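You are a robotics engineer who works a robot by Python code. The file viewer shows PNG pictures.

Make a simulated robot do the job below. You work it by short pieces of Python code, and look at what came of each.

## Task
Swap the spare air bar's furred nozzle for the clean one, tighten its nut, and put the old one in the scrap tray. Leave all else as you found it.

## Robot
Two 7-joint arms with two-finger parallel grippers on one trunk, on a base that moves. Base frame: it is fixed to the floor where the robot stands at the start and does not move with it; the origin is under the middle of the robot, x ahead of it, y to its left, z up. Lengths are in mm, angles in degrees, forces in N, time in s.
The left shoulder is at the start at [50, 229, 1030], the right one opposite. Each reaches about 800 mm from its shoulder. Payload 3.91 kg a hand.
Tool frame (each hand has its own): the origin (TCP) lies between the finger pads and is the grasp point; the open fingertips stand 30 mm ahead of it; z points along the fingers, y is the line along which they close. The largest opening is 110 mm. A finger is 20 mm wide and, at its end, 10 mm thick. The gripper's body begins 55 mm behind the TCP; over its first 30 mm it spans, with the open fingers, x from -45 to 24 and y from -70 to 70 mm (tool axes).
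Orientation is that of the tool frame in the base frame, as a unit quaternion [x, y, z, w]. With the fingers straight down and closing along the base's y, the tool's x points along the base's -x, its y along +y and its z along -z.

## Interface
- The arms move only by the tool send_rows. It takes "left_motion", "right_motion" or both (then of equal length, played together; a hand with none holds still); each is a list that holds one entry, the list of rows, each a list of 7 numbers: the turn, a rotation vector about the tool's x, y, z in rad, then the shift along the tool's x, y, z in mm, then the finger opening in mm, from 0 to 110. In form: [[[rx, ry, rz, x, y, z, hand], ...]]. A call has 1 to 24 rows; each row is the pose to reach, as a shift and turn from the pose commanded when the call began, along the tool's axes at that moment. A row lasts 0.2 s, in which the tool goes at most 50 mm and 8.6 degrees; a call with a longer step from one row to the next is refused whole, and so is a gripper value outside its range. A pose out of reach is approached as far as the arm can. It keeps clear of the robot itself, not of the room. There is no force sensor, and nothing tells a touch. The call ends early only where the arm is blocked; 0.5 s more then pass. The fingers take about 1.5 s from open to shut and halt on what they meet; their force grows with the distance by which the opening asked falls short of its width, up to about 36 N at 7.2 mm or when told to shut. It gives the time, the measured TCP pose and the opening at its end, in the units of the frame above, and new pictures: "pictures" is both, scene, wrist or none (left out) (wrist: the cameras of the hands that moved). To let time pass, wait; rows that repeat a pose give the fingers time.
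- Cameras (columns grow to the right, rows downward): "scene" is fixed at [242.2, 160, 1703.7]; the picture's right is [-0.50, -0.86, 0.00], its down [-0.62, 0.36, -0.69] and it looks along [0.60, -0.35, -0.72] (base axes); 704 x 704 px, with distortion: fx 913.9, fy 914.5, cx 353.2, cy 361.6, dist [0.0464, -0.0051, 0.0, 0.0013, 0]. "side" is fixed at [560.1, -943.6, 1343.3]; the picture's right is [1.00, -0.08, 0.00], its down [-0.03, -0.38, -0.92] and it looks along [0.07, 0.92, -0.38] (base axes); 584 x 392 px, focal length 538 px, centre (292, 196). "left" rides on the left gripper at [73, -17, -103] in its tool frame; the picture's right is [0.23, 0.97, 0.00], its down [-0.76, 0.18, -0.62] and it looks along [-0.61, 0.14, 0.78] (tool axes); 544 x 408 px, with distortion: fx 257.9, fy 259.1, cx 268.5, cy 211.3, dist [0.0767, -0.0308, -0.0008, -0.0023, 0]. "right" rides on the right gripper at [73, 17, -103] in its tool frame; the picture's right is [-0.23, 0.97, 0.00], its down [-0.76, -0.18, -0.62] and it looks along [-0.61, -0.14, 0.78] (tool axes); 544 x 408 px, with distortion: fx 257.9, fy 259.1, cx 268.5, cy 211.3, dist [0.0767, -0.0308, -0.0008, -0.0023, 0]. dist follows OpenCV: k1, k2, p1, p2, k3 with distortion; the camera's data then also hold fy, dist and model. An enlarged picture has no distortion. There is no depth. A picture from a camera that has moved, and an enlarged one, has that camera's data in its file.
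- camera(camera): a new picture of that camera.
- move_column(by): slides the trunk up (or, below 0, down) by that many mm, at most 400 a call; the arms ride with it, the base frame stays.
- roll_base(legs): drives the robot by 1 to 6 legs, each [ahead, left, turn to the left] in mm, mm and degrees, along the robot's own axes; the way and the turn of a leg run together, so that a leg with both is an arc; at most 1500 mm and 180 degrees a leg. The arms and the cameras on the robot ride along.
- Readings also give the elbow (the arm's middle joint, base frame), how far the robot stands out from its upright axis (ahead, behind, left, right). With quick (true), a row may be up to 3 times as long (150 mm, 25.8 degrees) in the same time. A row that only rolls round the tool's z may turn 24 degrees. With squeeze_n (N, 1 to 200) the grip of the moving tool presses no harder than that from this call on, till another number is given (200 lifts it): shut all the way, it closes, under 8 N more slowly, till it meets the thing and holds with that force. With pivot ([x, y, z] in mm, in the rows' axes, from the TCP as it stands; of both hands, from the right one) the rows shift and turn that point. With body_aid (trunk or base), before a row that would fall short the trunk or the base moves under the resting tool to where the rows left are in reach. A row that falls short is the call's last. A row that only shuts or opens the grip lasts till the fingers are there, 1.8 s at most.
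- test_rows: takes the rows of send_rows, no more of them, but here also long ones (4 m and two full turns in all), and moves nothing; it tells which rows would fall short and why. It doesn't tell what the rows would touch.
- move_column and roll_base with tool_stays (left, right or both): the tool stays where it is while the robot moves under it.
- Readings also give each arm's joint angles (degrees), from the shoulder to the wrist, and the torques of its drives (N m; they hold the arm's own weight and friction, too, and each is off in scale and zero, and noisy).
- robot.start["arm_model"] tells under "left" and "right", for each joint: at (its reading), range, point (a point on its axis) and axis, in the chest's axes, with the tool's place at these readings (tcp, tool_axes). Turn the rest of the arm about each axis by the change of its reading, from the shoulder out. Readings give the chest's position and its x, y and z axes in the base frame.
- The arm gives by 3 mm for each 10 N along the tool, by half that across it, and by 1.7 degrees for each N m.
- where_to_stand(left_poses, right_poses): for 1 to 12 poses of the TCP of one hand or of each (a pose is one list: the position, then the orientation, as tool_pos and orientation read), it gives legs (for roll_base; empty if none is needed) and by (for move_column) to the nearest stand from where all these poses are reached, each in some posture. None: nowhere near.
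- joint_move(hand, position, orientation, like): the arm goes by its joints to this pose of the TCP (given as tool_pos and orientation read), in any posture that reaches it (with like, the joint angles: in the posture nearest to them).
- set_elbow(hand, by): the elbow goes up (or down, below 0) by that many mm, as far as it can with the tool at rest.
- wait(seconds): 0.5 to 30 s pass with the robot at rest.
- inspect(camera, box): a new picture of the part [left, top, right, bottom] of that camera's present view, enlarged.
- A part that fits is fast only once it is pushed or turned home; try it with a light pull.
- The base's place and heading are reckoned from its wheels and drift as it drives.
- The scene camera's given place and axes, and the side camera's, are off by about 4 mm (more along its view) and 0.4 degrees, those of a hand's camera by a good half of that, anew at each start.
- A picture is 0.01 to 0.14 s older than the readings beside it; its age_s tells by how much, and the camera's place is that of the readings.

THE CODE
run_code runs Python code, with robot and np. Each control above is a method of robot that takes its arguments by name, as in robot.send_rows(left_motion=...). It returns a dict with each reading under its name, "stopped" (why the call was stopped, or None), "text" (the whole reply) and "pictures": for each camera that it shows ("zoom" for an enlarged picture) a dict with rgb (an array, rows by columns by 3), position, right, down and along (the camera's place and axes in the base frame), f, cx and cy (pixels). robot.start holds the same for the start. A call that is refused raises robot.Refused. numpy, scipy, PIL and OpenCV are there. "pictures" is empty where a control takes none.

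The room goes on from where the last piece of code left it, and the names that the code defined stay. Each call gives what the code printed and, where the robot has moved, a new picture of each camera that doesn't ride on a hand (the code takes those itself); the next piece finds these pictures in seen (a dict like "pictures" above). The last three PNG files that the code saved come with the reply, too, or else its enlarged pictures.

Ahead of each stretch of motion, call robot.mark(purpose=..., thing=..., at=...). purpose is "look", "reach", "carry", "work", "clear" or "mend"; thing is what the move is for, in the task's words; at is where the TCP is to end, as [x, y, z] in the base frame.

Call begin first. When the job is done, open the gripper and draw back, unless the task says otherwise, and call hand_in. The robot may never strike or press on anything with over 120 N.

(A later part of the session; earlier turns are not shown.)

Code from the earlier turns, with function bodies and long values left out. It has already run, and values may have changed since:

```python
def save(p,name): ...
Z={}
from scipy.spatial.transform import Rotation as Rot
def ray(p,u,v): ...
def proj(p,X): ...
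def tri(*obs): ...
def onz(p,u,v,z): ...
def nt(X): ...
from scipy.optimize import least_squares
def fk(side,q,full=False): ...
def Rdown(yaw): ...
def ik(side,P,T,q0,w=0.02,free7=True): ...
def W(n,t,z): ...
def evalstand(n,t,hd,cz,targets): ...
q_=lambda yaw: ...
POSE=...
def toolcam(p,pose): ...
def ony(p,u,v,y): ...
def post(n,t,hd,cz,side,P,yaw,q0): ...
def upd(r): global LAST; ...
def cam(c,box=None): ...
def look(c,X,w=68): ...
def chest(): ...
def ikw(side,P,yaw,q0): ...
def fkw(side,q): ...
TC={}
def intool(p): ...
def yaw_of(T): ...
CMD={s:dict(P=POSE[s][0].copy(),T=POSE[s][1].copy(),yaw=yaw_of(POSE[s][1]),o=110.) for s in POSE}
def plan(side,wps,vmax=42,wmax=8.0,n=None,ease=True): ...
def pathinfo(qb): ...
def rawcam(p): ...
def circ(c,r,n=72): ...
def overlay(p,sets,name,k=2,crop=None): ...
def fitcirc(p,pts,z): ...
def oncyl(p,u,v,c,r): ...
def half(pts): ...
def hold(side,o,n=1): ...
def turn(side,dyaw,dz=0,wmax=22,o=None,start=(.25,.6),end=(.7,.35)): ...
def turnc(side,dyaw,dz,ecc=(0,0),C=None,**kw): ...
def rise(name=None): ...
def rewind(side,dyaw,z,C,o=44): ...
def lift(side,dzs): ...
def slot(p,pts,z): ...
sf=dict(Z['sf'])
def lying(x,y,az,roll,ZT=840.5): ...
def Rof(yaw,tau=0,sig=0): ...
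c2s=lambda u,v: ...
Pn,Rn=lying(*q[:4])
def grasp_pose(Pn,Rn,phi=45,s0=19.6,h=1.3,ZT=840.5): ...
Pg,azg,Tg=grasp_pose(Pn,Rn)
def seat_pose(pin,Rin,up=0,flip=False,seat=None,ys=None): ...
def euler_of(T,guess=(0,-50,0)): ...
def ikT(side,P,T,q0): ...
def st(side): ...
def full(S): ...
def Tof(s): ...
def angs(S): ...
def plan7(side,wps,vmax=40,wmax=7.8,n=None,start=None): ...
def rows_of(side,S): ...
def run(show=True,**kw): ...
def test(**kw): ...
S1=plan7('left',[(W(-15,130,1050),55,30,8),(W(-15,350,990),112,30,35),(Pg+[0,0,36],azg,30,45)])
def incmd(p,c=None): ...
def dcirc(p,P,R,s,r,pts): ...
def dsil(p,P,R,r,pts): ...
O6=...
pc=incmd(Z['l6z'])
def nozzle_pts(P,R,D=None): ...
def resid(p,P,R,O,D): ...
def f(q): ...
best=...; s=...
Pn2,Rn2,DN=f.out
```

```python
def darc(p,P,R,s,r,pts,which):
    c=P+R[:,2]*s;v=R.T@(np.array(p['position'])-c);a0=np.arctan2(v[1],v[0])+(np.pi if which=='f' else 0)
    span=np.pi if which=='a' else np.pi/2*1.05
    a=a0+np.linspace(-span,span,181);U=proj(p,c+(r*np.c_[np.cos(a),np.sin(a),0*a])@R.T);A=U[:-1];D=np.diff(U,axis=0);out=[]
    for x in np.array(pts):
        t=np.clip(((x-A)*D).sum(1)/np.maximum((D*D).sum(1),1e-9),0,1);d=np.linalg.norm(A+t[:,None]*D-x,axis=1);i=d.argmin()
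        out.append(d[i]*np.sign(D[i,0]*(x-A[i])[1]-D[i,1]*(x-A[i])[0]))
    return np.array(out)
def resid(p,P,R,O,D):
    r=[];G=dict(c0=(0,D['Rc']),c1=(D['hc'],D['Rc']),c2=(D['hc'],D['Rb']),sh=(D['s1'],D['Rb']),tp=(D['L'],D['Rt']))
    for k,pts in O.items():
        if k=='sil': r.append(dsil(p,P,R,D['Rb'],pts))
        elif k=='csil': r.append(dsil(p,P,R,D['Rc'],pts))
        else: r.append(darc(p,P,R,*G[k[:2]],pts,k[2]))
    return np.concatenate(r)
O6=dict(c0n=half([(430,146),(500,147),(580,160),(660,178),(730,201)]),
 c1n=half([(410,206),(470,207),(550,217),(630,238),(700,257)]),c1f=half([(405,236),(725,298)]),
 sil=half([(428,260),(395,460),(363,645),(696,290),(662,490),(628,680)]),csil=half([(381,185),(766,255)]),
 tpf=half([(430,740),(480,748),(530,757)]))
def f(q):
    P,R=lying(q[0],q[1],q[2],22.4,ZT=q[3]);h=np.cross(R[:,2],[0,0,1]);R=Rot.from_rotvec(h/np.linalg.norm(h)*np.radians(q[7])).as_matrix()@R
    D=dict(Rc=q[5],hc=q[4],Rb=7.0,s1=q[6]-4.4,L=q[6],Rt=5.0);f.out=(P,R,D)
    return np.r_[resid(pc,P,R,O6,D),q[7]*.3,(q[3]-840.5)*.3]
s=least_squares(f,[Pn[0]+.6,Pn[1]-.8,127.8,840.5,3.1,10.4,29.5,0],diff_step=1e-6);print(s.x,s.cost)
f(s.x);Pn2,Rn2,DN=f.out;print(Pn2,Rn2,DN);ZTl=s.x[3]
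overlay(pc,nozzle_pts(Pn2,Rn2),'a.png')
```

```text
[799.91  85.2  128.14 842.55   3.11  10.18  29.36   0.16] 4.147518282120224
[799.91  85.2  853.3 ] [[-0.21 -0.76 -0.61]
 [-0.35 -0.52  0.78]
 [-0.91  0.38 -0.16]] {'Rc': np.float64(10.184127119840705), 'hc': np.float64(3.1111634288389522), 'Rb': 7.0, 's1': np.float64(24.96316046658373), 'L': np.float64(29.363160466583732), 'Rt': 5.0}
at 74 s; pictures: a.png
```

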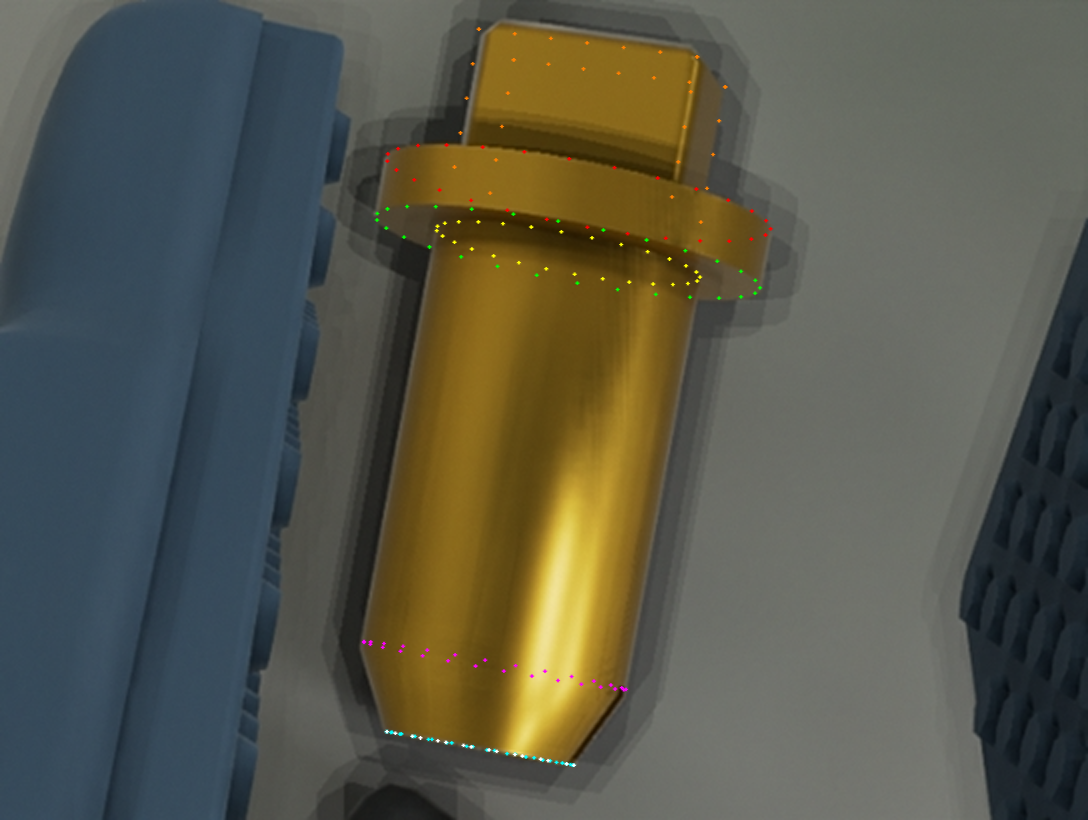

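```python
Pg,azg,Tg=grasp_pose(Pn2,Rn2,45,19.3,1.4,842.0);print(Pg,azg)
robot.mark(purpose='mend',thing='the fallen clean nozzle',at=[float(v) for v in Pg])
S=plan7('left',[(Pg+[0,0,14],azg,27,45),(Pg,azg,26,45)],vmax=9)
r=run(left=S)
Z['l7z']=cam('left',[222,118,322,193]);overlay(incmd(Z['l7z']),nozzle_pts(Pn2,Rn2),'a.png')
save(cam('side',[305,160,403,226]),'b.png')
```

```text
[779.25 111.5  871.68] 128.14224078654368
left t 75.8 cmd [779.25 111.5  871.68 128.14  26.    45.     0.  ] | meas [780.  112.2 872. ] rot err [0.16 0.11 0.17] open 26.8 q [89.2, 81.7, -112.3, 93.7, -43.1, 46.0, -78.4] tq [8.12, 0.73, 6.78, 1.42, 0.44, -0.14, -0.21]
at 76 s; pictures: scene, side, a.png, b.png
```

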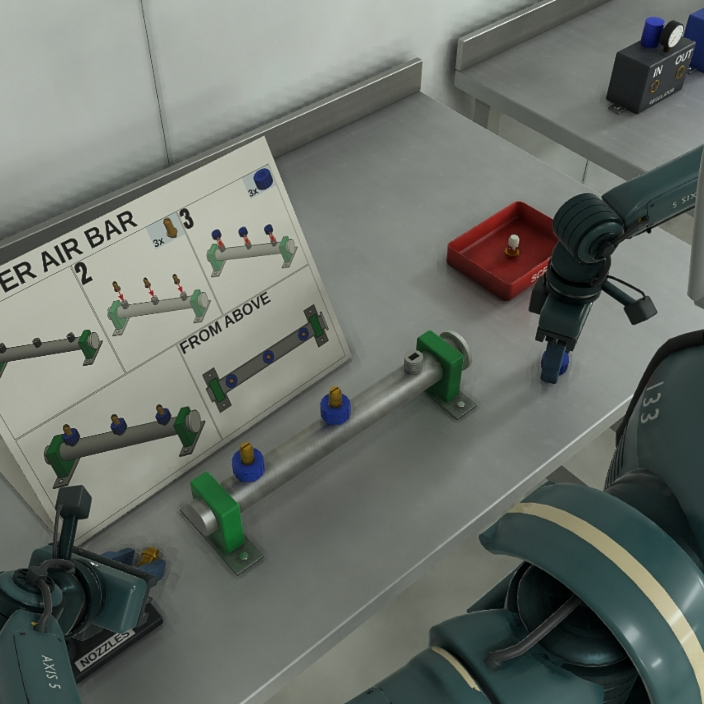

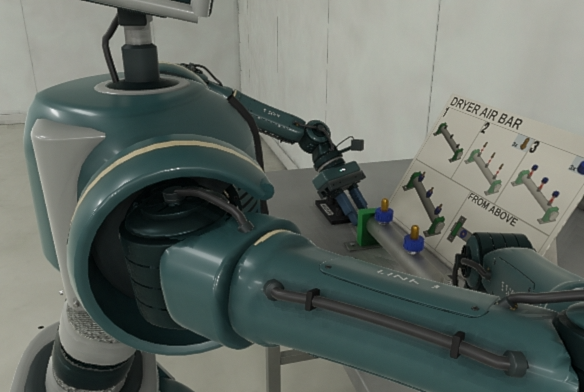

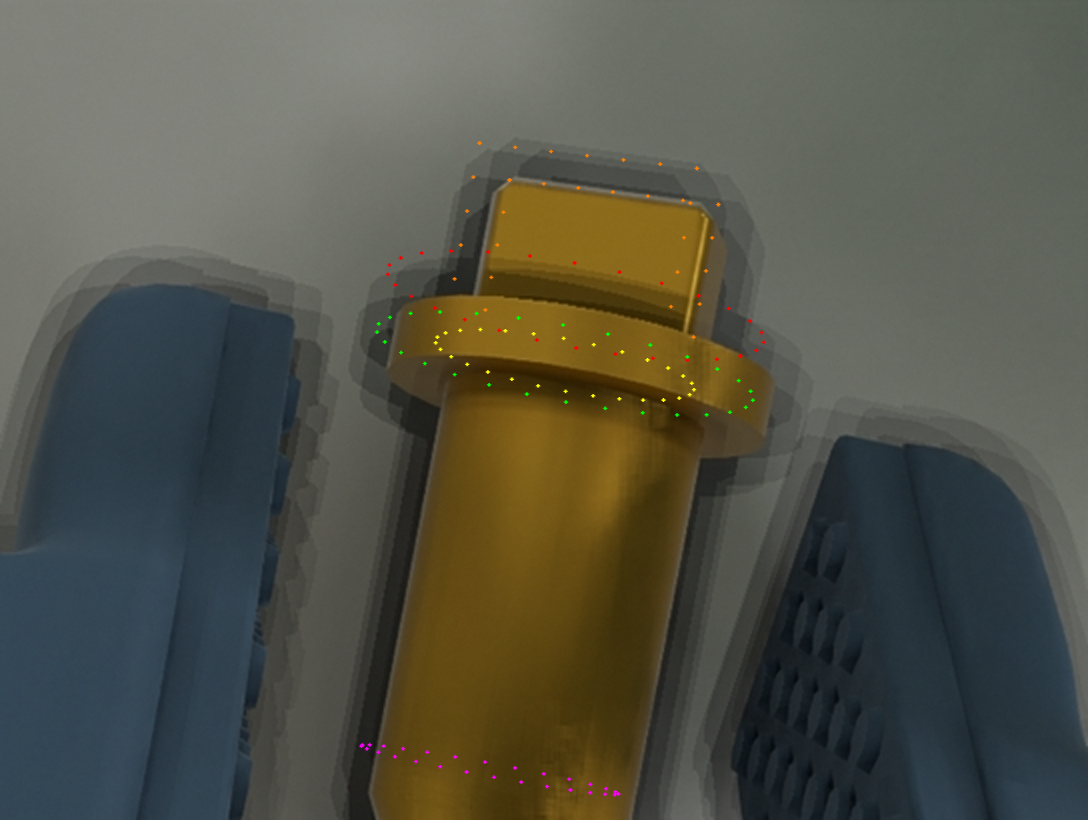

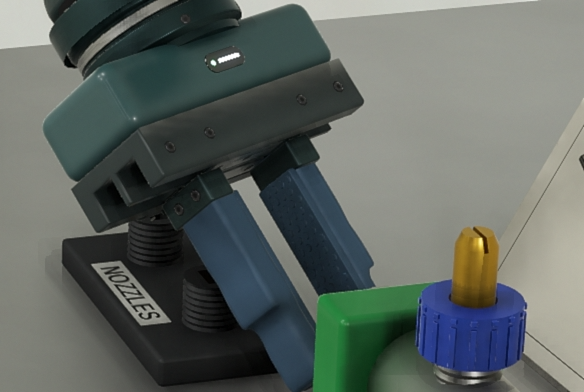

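```python
O7=dict(c0n=half([(440,297),(510,296),(590,308),(670,326),(740,352)]),
 c1n=half([(420,357),(480,357),(560,366),(640,386),(710,409)]),c1f=half([(415,391),(735,457)]),
 sil=half([(438,420),(405,600),(372,785),(697,460),(668,630),(637,800)]),csil=half([(392,340),(771,405)]))
pc=incmd(Z['l7z'])
def f(q):
    P,R=lying(q[0],q[1],q[2],22.4,ZT=q[3]);f.out=(P,R)
    return resid(pc,P,R,O7,DN)
s=least_squares(f,[Pn2[0]-1.2,Pn2[1]+2,128,842],diff_step=1e-6);print(s.x,s.cost);f(s.x);Pn3,Rn3=f.out
overlay(pc,nozzle_pts(Pn3,Rn3),'a.png')
c=CMD['left'];print('in tool',c['T'].T@(Pn3-c['P']))
print(Z['l7z']['raw']-POSE['left'][1]@np.array([73.17,-16.85,-103.8]))
Pg2,azg2,_=grasp_pose(Pn3,Rn3,45,19.3,1.4,s.x[3]);print(Pg2-Pg,azg2)
```

```text
[797.76  86.44 127.98 842.95] 6.324663799853858
in tool [ 9.3   0.93 34.74]
[778.86 110.52 871.69]
[-2.08  1.29  0.95] 127.97852774732097
at 76 s; pictures: a.png
```

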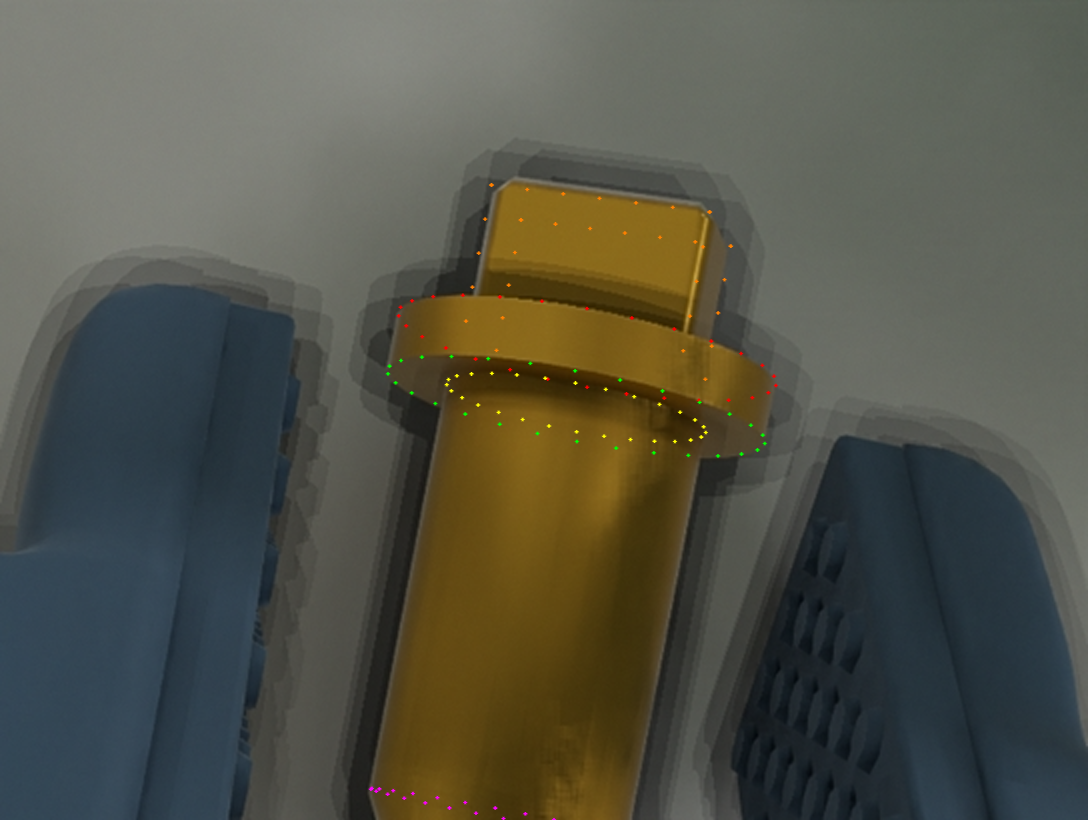

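```python
Pg3=Pg+[-1.9,1.1,0.4]
S=np.array([np.r_[Pg3,azg,21,45,0],np.r_[Pg3,azg,21,45,0],np.r_[Pg3,azg,0,45,0]])
r=run(left=S,squeeze_n=25)
Z['l8z']=cam('left',[222,118,322,193]);save(Z['l8z'],'a.png')
if 11<r['left_opening']<15:
    r=run(left=plan7('left',[(Pg3+[0,0,50],azg,0,45)],vmax=14))
    Z['l9z']=cam('left',[222,125,322,200]);overlay(Z['l9z'],[],'b.png')
```

```text
left t 77.1 cmd [777.35 112.6  872.08 128.14   0.    45.     0.  ] | meas [778.  113.4 871.2] rot err [0.16 0.11 0.17] open 12.5 q [89.2, 82.0, -112.2, 93.8, -43.1, 46.2, -78.5] tq [7.73, 0.14, 6.36, 0.89, 0.6, -0.13, -0.14]
left t 78.6 cmd [777.35 112.6  922.08 128.14   0.    45.     0.  ] | meas [777.3 113.6 922.5] rot err [0.16 0.11 0.17] open 12.5 q [94.1, 85.0, -107.9, 96.9, -48.4, 52.7, -70.0] tq [7.73, -0.06, 7.09, 0.27, 0.78, -0.19, -0.23]
at 79 s; pictures: scene, side, a.png, b.png
```

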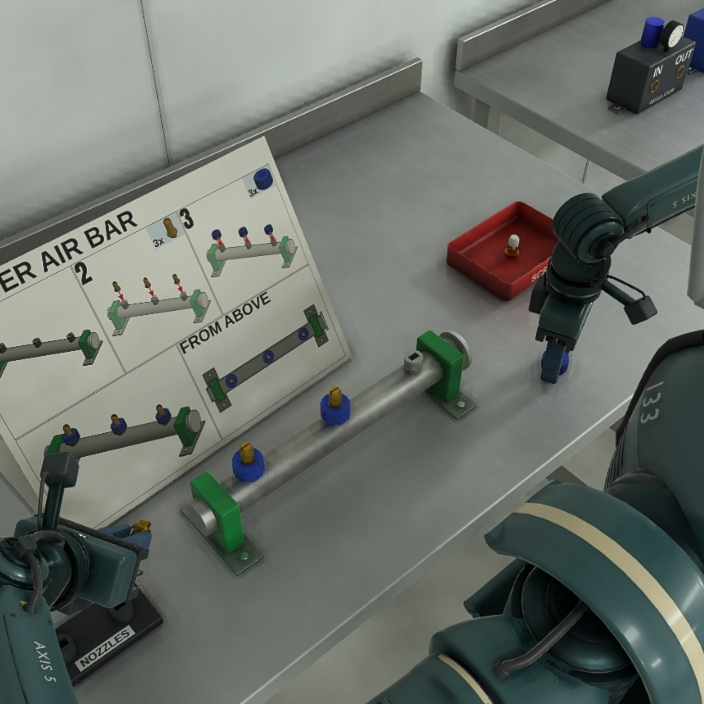

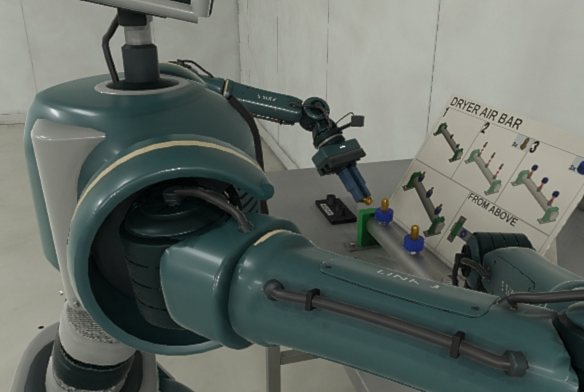

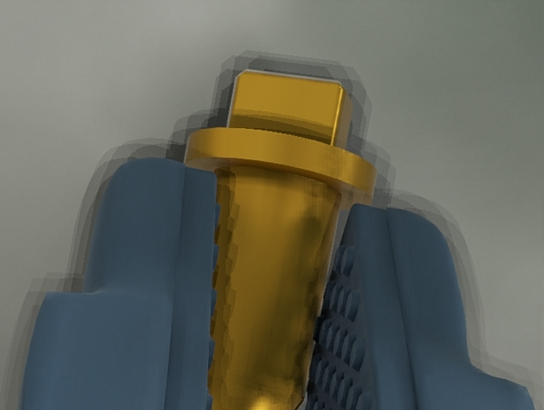

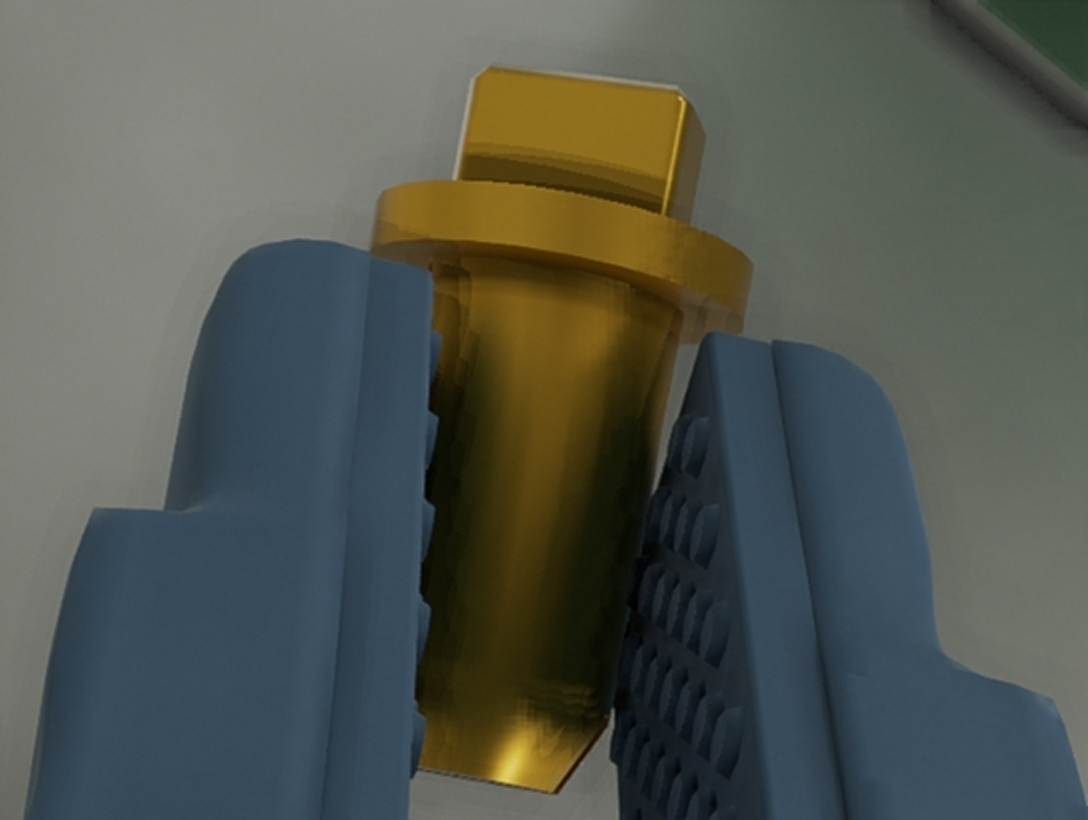

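```python
O9=dict(c0n=half([(420,183),(490,182),(570,193),(650,212),(720,237)]),
 c1n=half([(400,243),(460,241),(540,250),(620,271),(690,295)]),c1f=half([(690,343)]),
 sil=half([(679,330),(664,420),(655,480)]),csil=half([(375,225),(749,295)]),tpf=half([(450,774),(500,783),(545,792)]))
def dline(p,A,B,pts):
    a,b=proj(p,[A,B]);d=(b-a)/np.linalg.norm(b-a);return np.array([d[0]*(x[1]-a[1])-d[1]*(x[0]-a[0]) for x in pts])
def keyres(p,P,R,a,b,edges,bev=0.0):
    out=[]
    for (sx,sy),pts in edges.items():
        out.append(dline(p,P+R@[sx*a,sy*b,0],P+R@[sx*a,sy*b,-7],pts))
    return np.concatenate(out)
K9={(-1,-1):half([(456,178),(470,88)]),(-1,1):half([(665,212),(682,105)]),(1,1):half([(691,222),(705,137)])}
pt9=intool(Z['l9z']);c=CMD['left']
pin0=Rof(azg,45).T@(Pn3-Pg3);Rin0=Rof(azg,45).T@Rn3
for k in K9: print(k,proj(pt9,pin0+Rin0@[k[0]*3.2,k[1]*5.9,-5])*2)
for k in K9: print(k,(proj(sf,Pn+Rn@[k[0]*3.2,k[1]*5.9,-5])-[230,210])*4)
KS={(-1,-1):[c2s(465,212),c2s(500,145)],(-1,1):[c2s(640,297),c2s(695,185)],(1,1):[c2s(713,337),c2s(762,245)]}
OS=dict(c0n=[c2s(400,209),c2s(470,220),c2s(560,260),c2s(650,312),c2s(720,362)],c1n=[c2s(380,271),c2s(450,285),c2s(540,325),c2s(620,380),c2s(690,440)],
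 sil=[c2s(345,370),c2s(245,560),c2s(140,755),c2s(650,510),c2s(545,700),c2s(445,870)],csil=[c2s(335,255),c2s(745,465)],tpn=[c2s(200,874),c2s(260,900)],tpf=[c2s(220,946),c2s(270,972)])
def f(q):
    P=pin0+q[:3];R=Rot.from_rotvec(np.radians(q[3:6])).as_matrix()@Rin0
    Ps,Rs=lying(q[8],q[9],q[10],q[11],ZT=q[12]);f.out=(P,R,Ps,Rs)
    R6=lying(0,0,127.98,q[11])[1]
    return np.r_[resid(pt9,P,R,O9,DN),keyres(pt9,P,R,q[6],q[7],K9),resid(sf,Ps,Rs,OS,DN)*2,keyres(sf,Ps,Rs,q[6],q[7],KS)*2,(P[1]+.2)*2,R[1,2]*57*2,(q[12]-841)*.3,
       keyres(pc,Pn3,R6,q[6],q[7],{(-1,-1):half([(476,292),(492,200)]),(-1,1):half([(688,330),(706,220)]),(1,1):half([(712,340),(727,255)])})]
s=least_squares(f,[0,0,0,0,0,0,3.2,5.9,796.4,86.2,128,22.4,840.5],diff_step=None,x_scale=1.0);print(s.x,s.cost);f(s.x)
pin,Rin,Ps,Rs=f.out;DN['a'],DN['b'],DN['k']=s.x[6],s.x[7],7.4
print(pin,Rin,euler_of(seat_pose(pin,Rin,ys=10.5)[1]))
overlay(pt9,nozzle_pts(pin,Rin),'a.png');overlay(sf,nozzle_pts(Ps,Rs),'b.png',k=3,crop=(230,210,470,480))
```

```text
(-1, -1) [[472.65 113.34]]
(-1, 1) [[689.53 140.22]]
(1, 1) [[711.37 174.23]]
(-1, -1) [[478.63 176.51]]
(-1, 1) [[670.38 215.03]]
(1, 1) [[750.46 288.19]]
[ -0.64  -0.38   1.2   -1.64  -0.18  -1.37   2.75   5.87 801.14  85.52 127.64  20.93 833.88] 68.71912665760628
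[ 9.82 -0.26 37.67] [[-0.53  0.24 -0.81]
 [ 0.42  0.91 -0.  ]
 [ 0.74 -0.34 -0.59]] [-14.04 -54.02   0.02]
at 79 s; pictures: a.png, b.png
```

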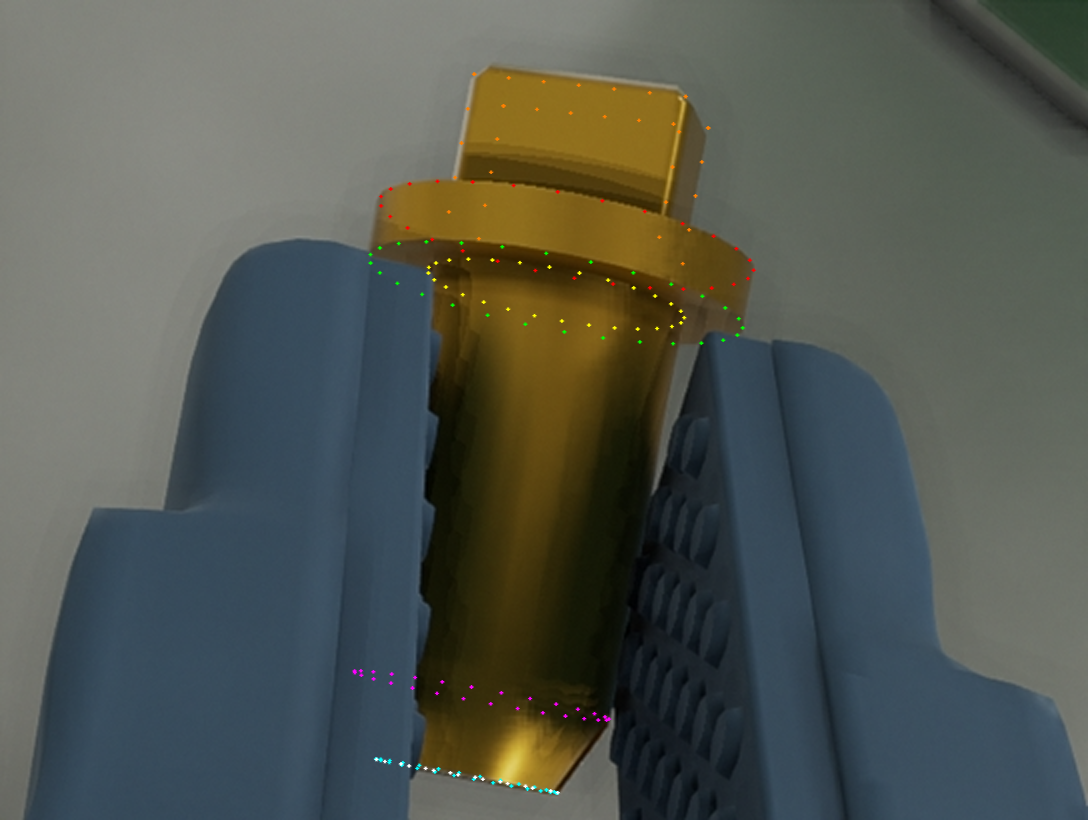

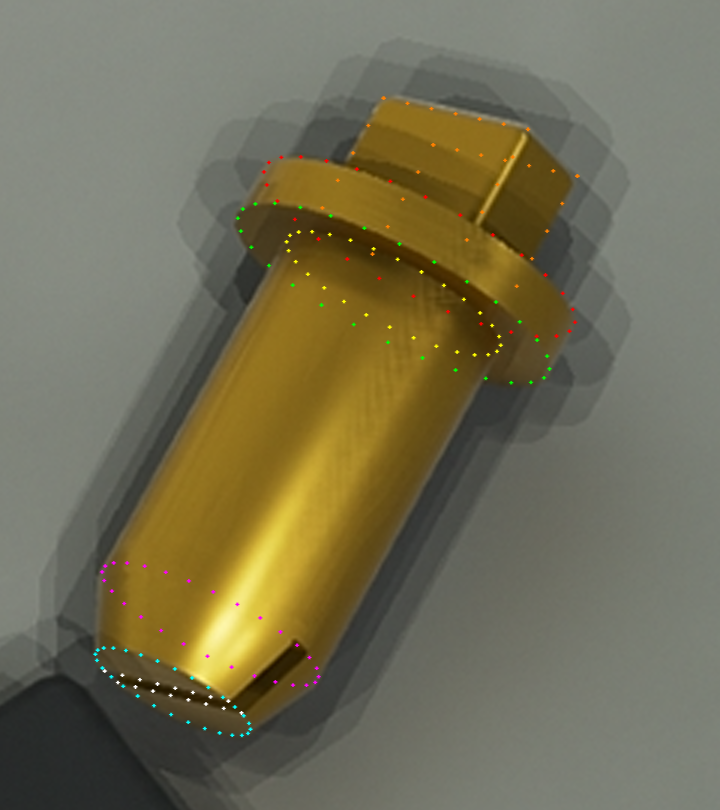

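```python
SEAT=np.array([842.6,-272.4,928.0]);YS=10.5
Pi,Ti=seat_pose(pin,Rin,20);ei=euler_of(Ti);print(Pi,ei)
S2=plan7('left',[(W(-5,345,1000),108,0,28),(W(-15,240,1035),70,0,-2),(W(-25,90,1030),15,0,-39),(Pi+[0,0,14],ei[0]+2,0,ei[1]+1),(Pi,ei[0],0,ei[1],ei[2])])
print(len(S2));print(test(left=S2[::-1][::2][::-1]))
for s in S2[::2]:
    T=Tof(s);k=s[:3]+T@(pin-Rin[:,2]*7.5);cm=s[:3]+T@TC['left']['position'];print(s.round(0),'key',nt(k).round(0),k[2].round(0),'cam',nt(cm).round(0),cm[2].round(0))
```

```text
[ 818.69 -266.14  978.08] [-14.04 -54.02   0.02]
24
every row is in reach
[777. 107. 934. 126.   0.  43.   0.] key [ 23. 349.] 914.0 cam [ 15. 409.] 1059.0
[774.  83. 981. 115.   0.  34.   0.] key [  8. 326.] 955.0 cam [ 17. 364.] 1108.0
[ 774.   53. 1008.  103.    0.   24.    0.] key [ -6. 301.] 976.0 cam [ 12. 310.] 1132.0
[ 777.   20. 1023.   91.    0.   14.    0.] key [-15. 274.] 986.0 cam [ -0. 252.] 1141.0
[ 781.  -15. 1033.   79.    0.    5.    0.] key [-20. 247.] 992.0 cam [-20. 199.] 1142.0
[ 785.  -49. 1035.   66.    0.   -5.    0.] key [-23. 220.] 992.0 cam [-46. 153.] 1133.0
[ 788.  -83. 1035.   54.    0.  -14.    0.] key [-22. 192.] 990.0 cam [-76. 118.] 1118.0
[ 792. -118. 1034.   41.    0.  -23.    0.] key [-20. 162.] 989.0 cam [-105.   92.] 1102.0
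[ 797. -153. 1032.   28.    0.  -31.    0.] key [-16. 128.] 988.0 cam [-129.   74.] 1083.0
[ 802. -190. 1030.   15.    0.  -39.    0.] key [-11.  89.] 987.0 cam [-145.   62.] 1065.0
[ 812. -239. 1019.    0.    0.  -47.    0.] key [-5. 34.] 978.0 cam [-151.   43.] 1037.0
[ 819. -266.  993.  -12.    0.  -53.    0.] key [-1.  1.] 955.0 cam [-147.   42.] 998.0
at 79 s; pictures: scene, side
```

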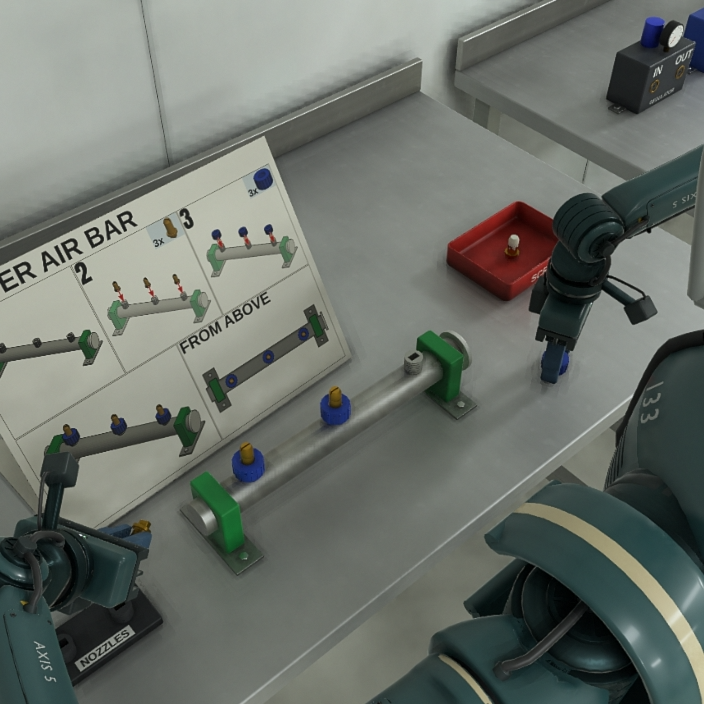

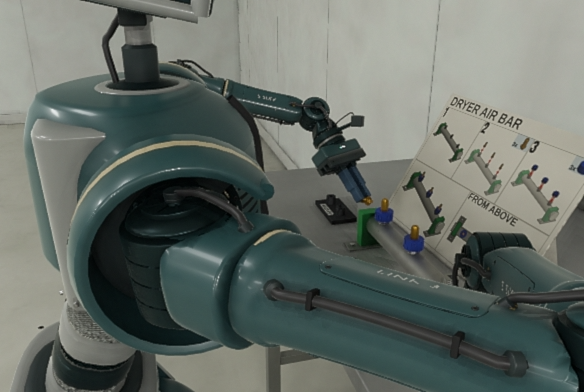

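```python
robot.mark(purpose='carry',thing="the clean nozzle, to the air bar's empty seat",at=[float(v) for v in seat_pose(pin,Rin,0)[0]])
r=run(left=S2)
Z['l10']=cam('left');save(Z['l10'],'l.png')
IB=[212,80,342,178]
Z['l10z']=cam('left',[227,85,327,160]);c=CMD['left']
def seat_pts(S_,ys):
    Rw=Rot.from_euler('z',ys,degrees=True).as_matrix()
    K=np.array([[x,y,0] for x in (-3.9,3.9) for y in np.linspace(-6.45,6.45,9)]+[[x,y,0] for y in (-6.45,6.45) for x in np.linspace(-3.9,3.9,5)])
    return [circ(S_,11.3,48),S_+K@Rw.T]
overlay(incmd(Z['l10z']),seat_pts(SEAT,YS)+nozzle_pts(c['P']+c['T']@pin,c['T']@Rin),'a.png');overlay(Z['l10z'],[],'b.png')
```

```text
left t 83.9 cmd [ 818.69 -266.14  978.08  -14.04    0.    -54.02    0.02] | meas [ 818.9 -266.7  976.7] rot err [0.1  0.21 0.03] open 12.5 q [107.0, 22.3, -114.6, 131.3, -148.1, 69.2, -75.2] tq [11.31, 1.18, 5.48, 0.12, -0.57, 0.12, -0.2]
at 84 s; pictures: scene, side, l.png, a.png, b.png
```

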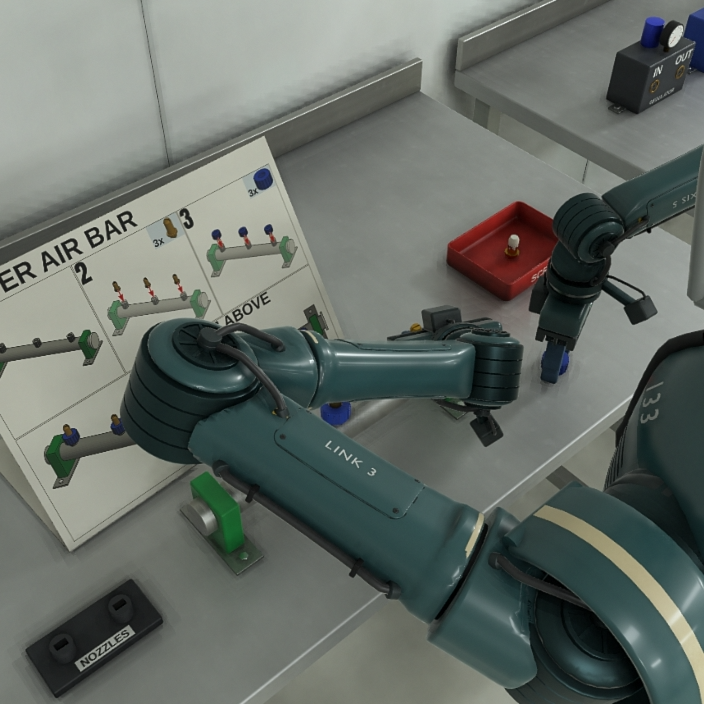

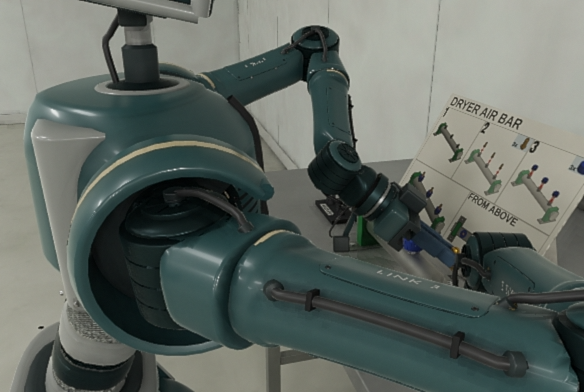

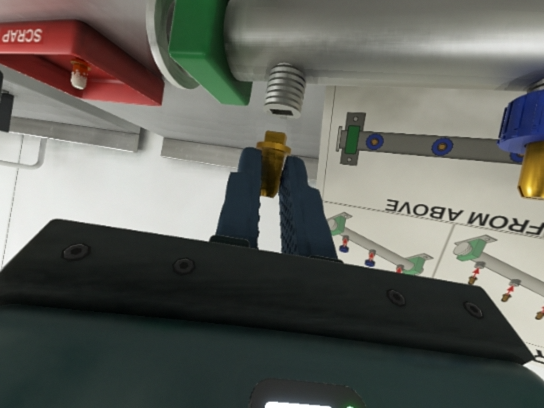

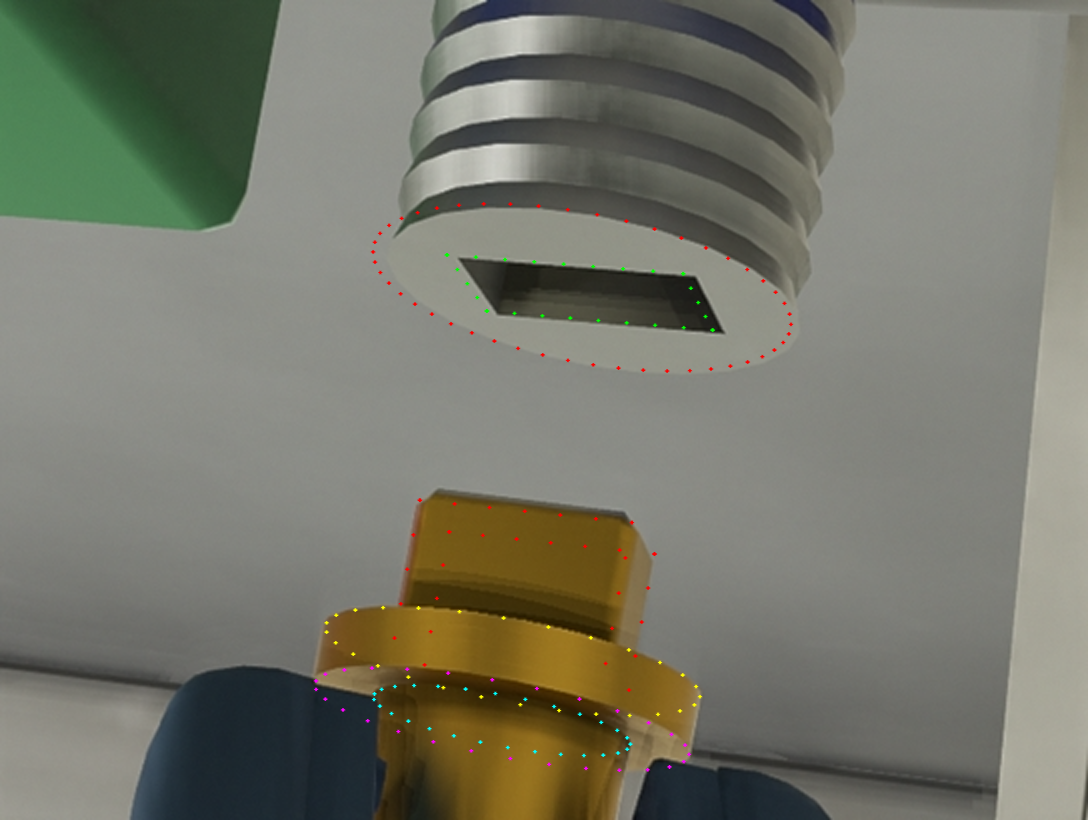

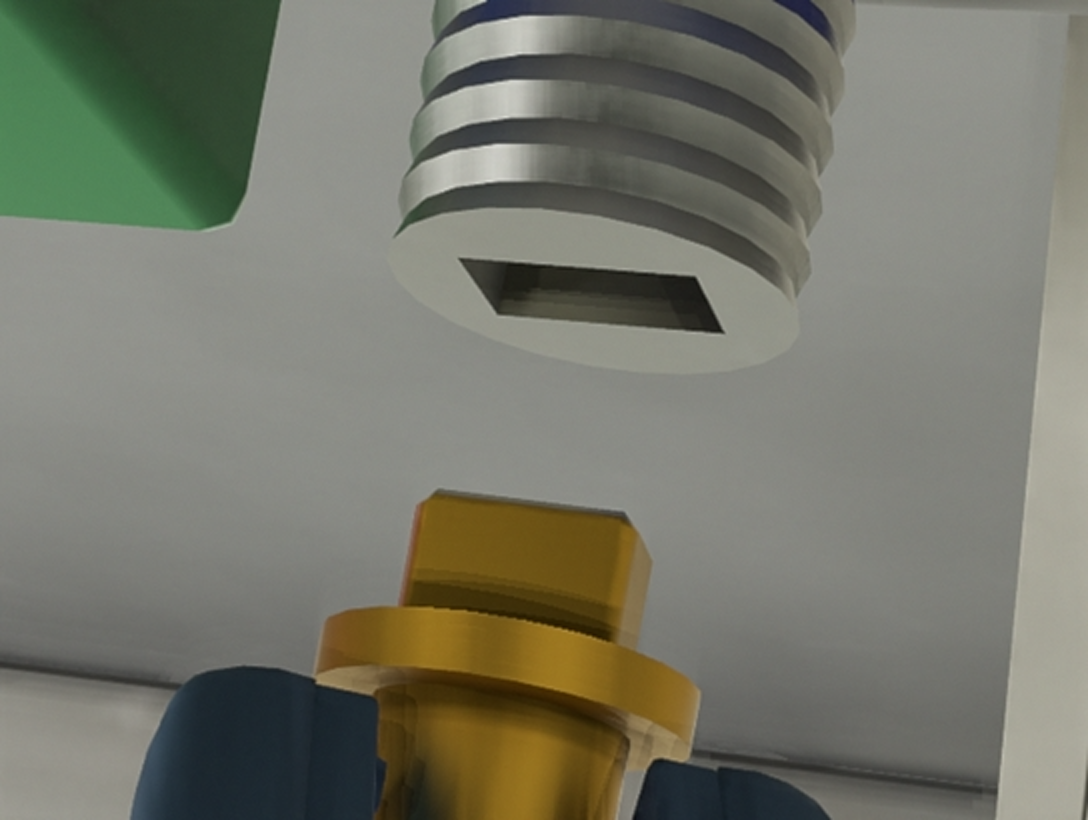

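```python
Z['s20']=cam('scene',[370,290,490,410]);Z['d20']=cam('side',[405,235,505,305])
# local offsets of the fixed cameras from the seat as they saw it before
d15=dict(Z['s15']);d20=dict(Z['d20'])
o,d=ray(d15,272.5,236);X=o+d*((SEAT-o)@d);dl=SEAT-X;print(dl)
d20['position']=np.array(d20['position'])+dl;d15['position']=d20['position']
s11=dict(Z['s11']);o,d=ray(s11,265,169);Tip=SEAT+[0,0,29.8];X=o+d*((Tip-o)@d);ds=Tip-X;print(ds)
s20=dict(Z['s20']);s20['position']=np.array(s20['position'])+ds;s11['position']=s20['position']
c=CMD['left'];Pw,Rw=c['P']+c['T']@pin,c['T']@Rin
overlay(d20,seat_pts(SEAT,YS)+nozzle_pts(Pw,Rw),'a.png',k=4,crop=(170,70,400,290))
overlay(s20,seat_pts(SEAT,YS)+nozzle_pts(Pw,Rw),'b.png',k=3,crop=(140,120,420,400))
overlay(d15,seat_pts(SEAT,YS),'c.png',k=4,crop=(170,70,400,290))
```

```text
[-5.57  1.17 -1.99]
[-7.81  3.07 -8.26]
at 84 s; pictures: a.png, b.png, c.png
```

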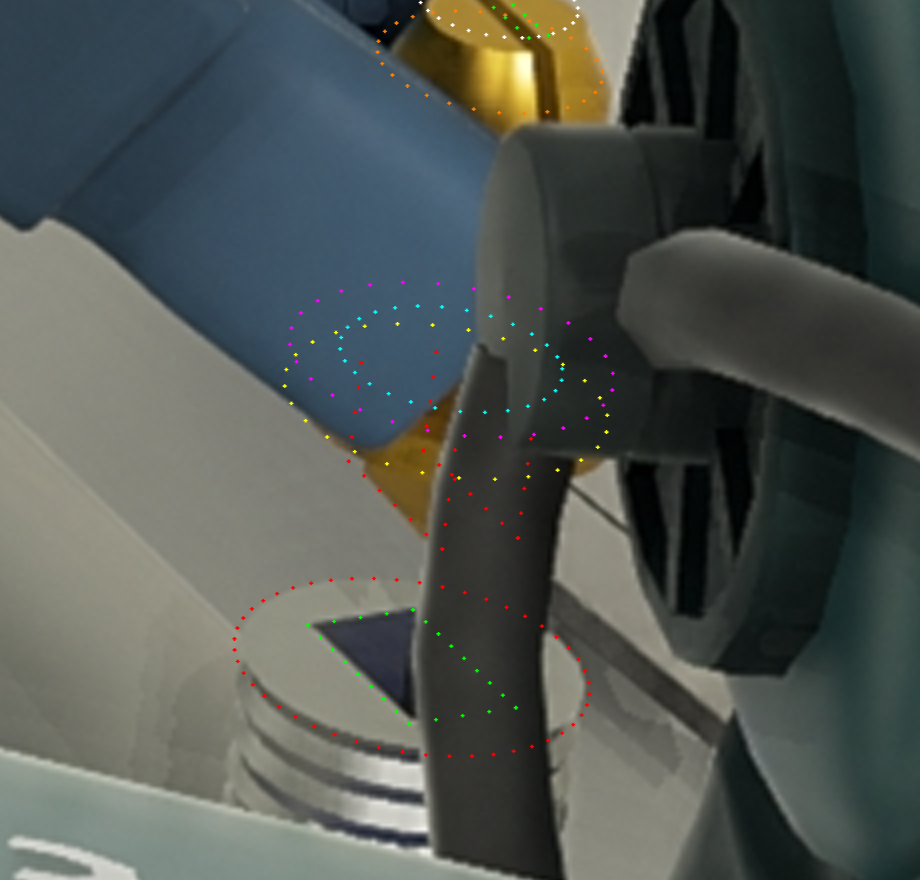

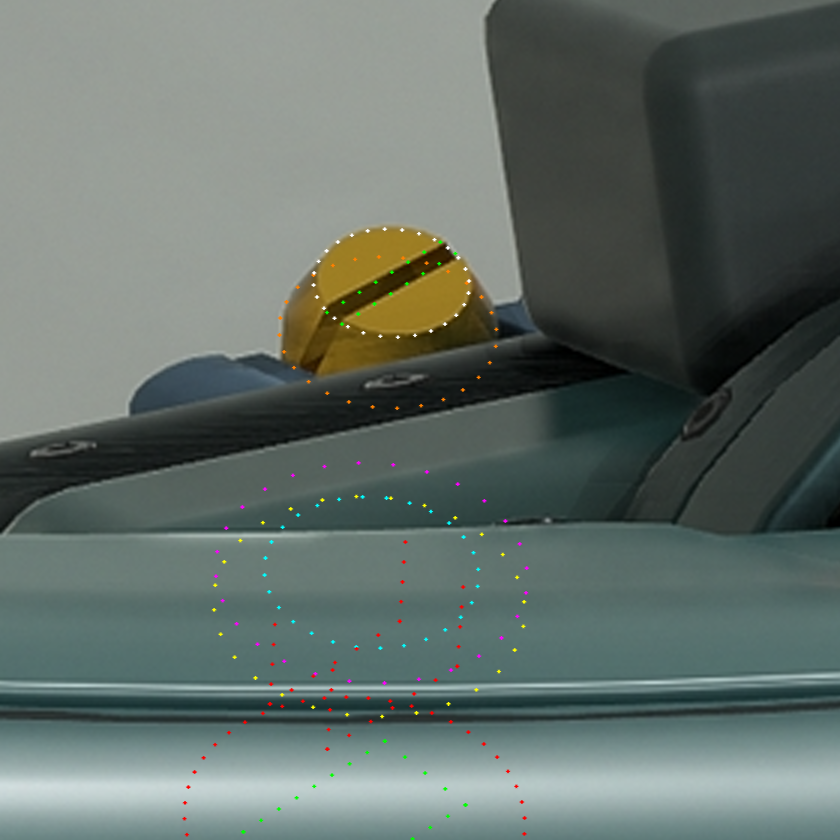

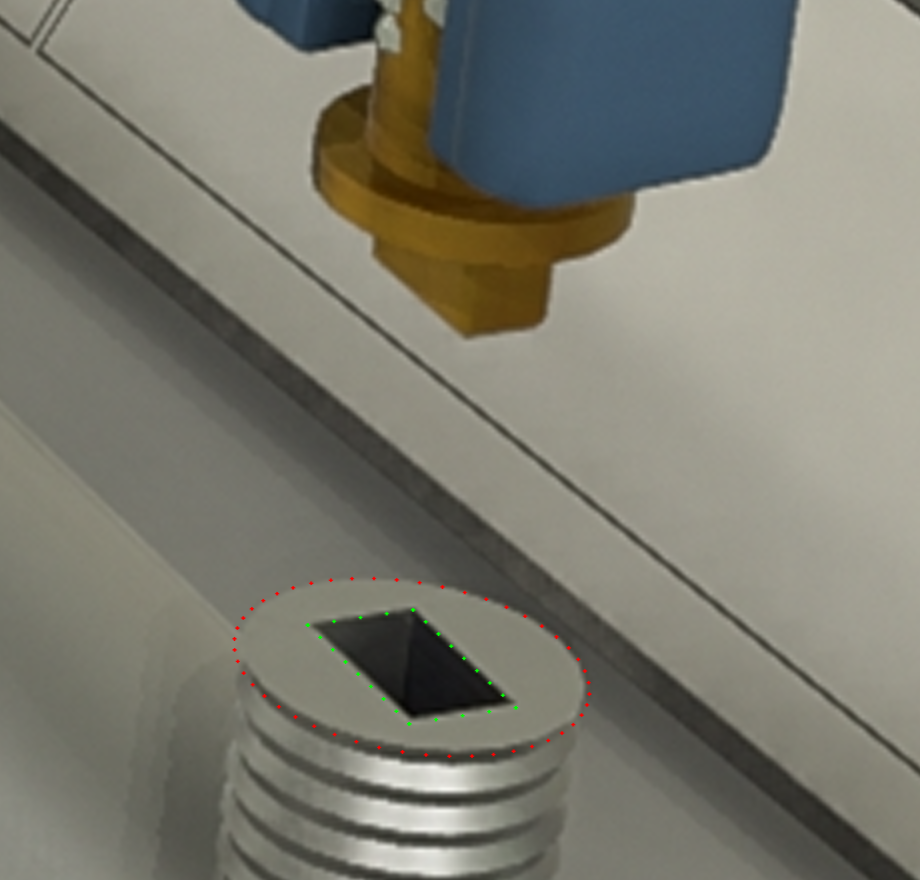

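```python
c=CMD['left'];e0=st('left')
def lmove(pts,o=None):
    S=np.array([st('left')]*len(pts));S[:,:3]=pts
    if o is not None: S[:,4]=o
    return S
Pb=c['P']+np.array([0.12-0.25,0.5,0])
robot.mark(purpose='carry',thing='the clean nozzle, into its seat',at=[float(v) for v in Pb-[0,0,20]])
r=run(left=lmove([Pb-[0,0,3],Pb-[0,0,7.5],Pb-[0,0,10],Pb-[0,0,11]]))
Z['l11z']=cam('left',[232,105,312,165]);c=CMD['left'];Pw,Rw=c['P']+c['T']@pin,c['T']@Rin
overlay(incmd(Z['l11z']),seat_pts(np.r_[Pw[:2],928],YS)+nozzle_pts(Pw,Rw),'a.png')
d=cam('side',[405,235,505,305]);d['position']=d20['position'];overlay(d,seat_pts(SEAT,YS)+nozzle_pts(np.r_[SEAT[:2],Pw[2]],Rw),'b.png',k=4,crop=(170,70,400,290))
```

```text
left t 84.8 cmd [ 818.56 -265.64  967.08  -14.04    0.    -54.02    0.02] | meas [ 819.4 -266.4  966.2] rot err [0.04 0.22 0.13] open 12.5 q [105.5, 22.1, -115.7, 130.9, -150.1, 69.3, -74.6] tq [10.68, 0.35, 5.33, 0.14, -0.77, 0.22, -0.12]
at 85 s; pictures: scene, side, a.png, b.png
```

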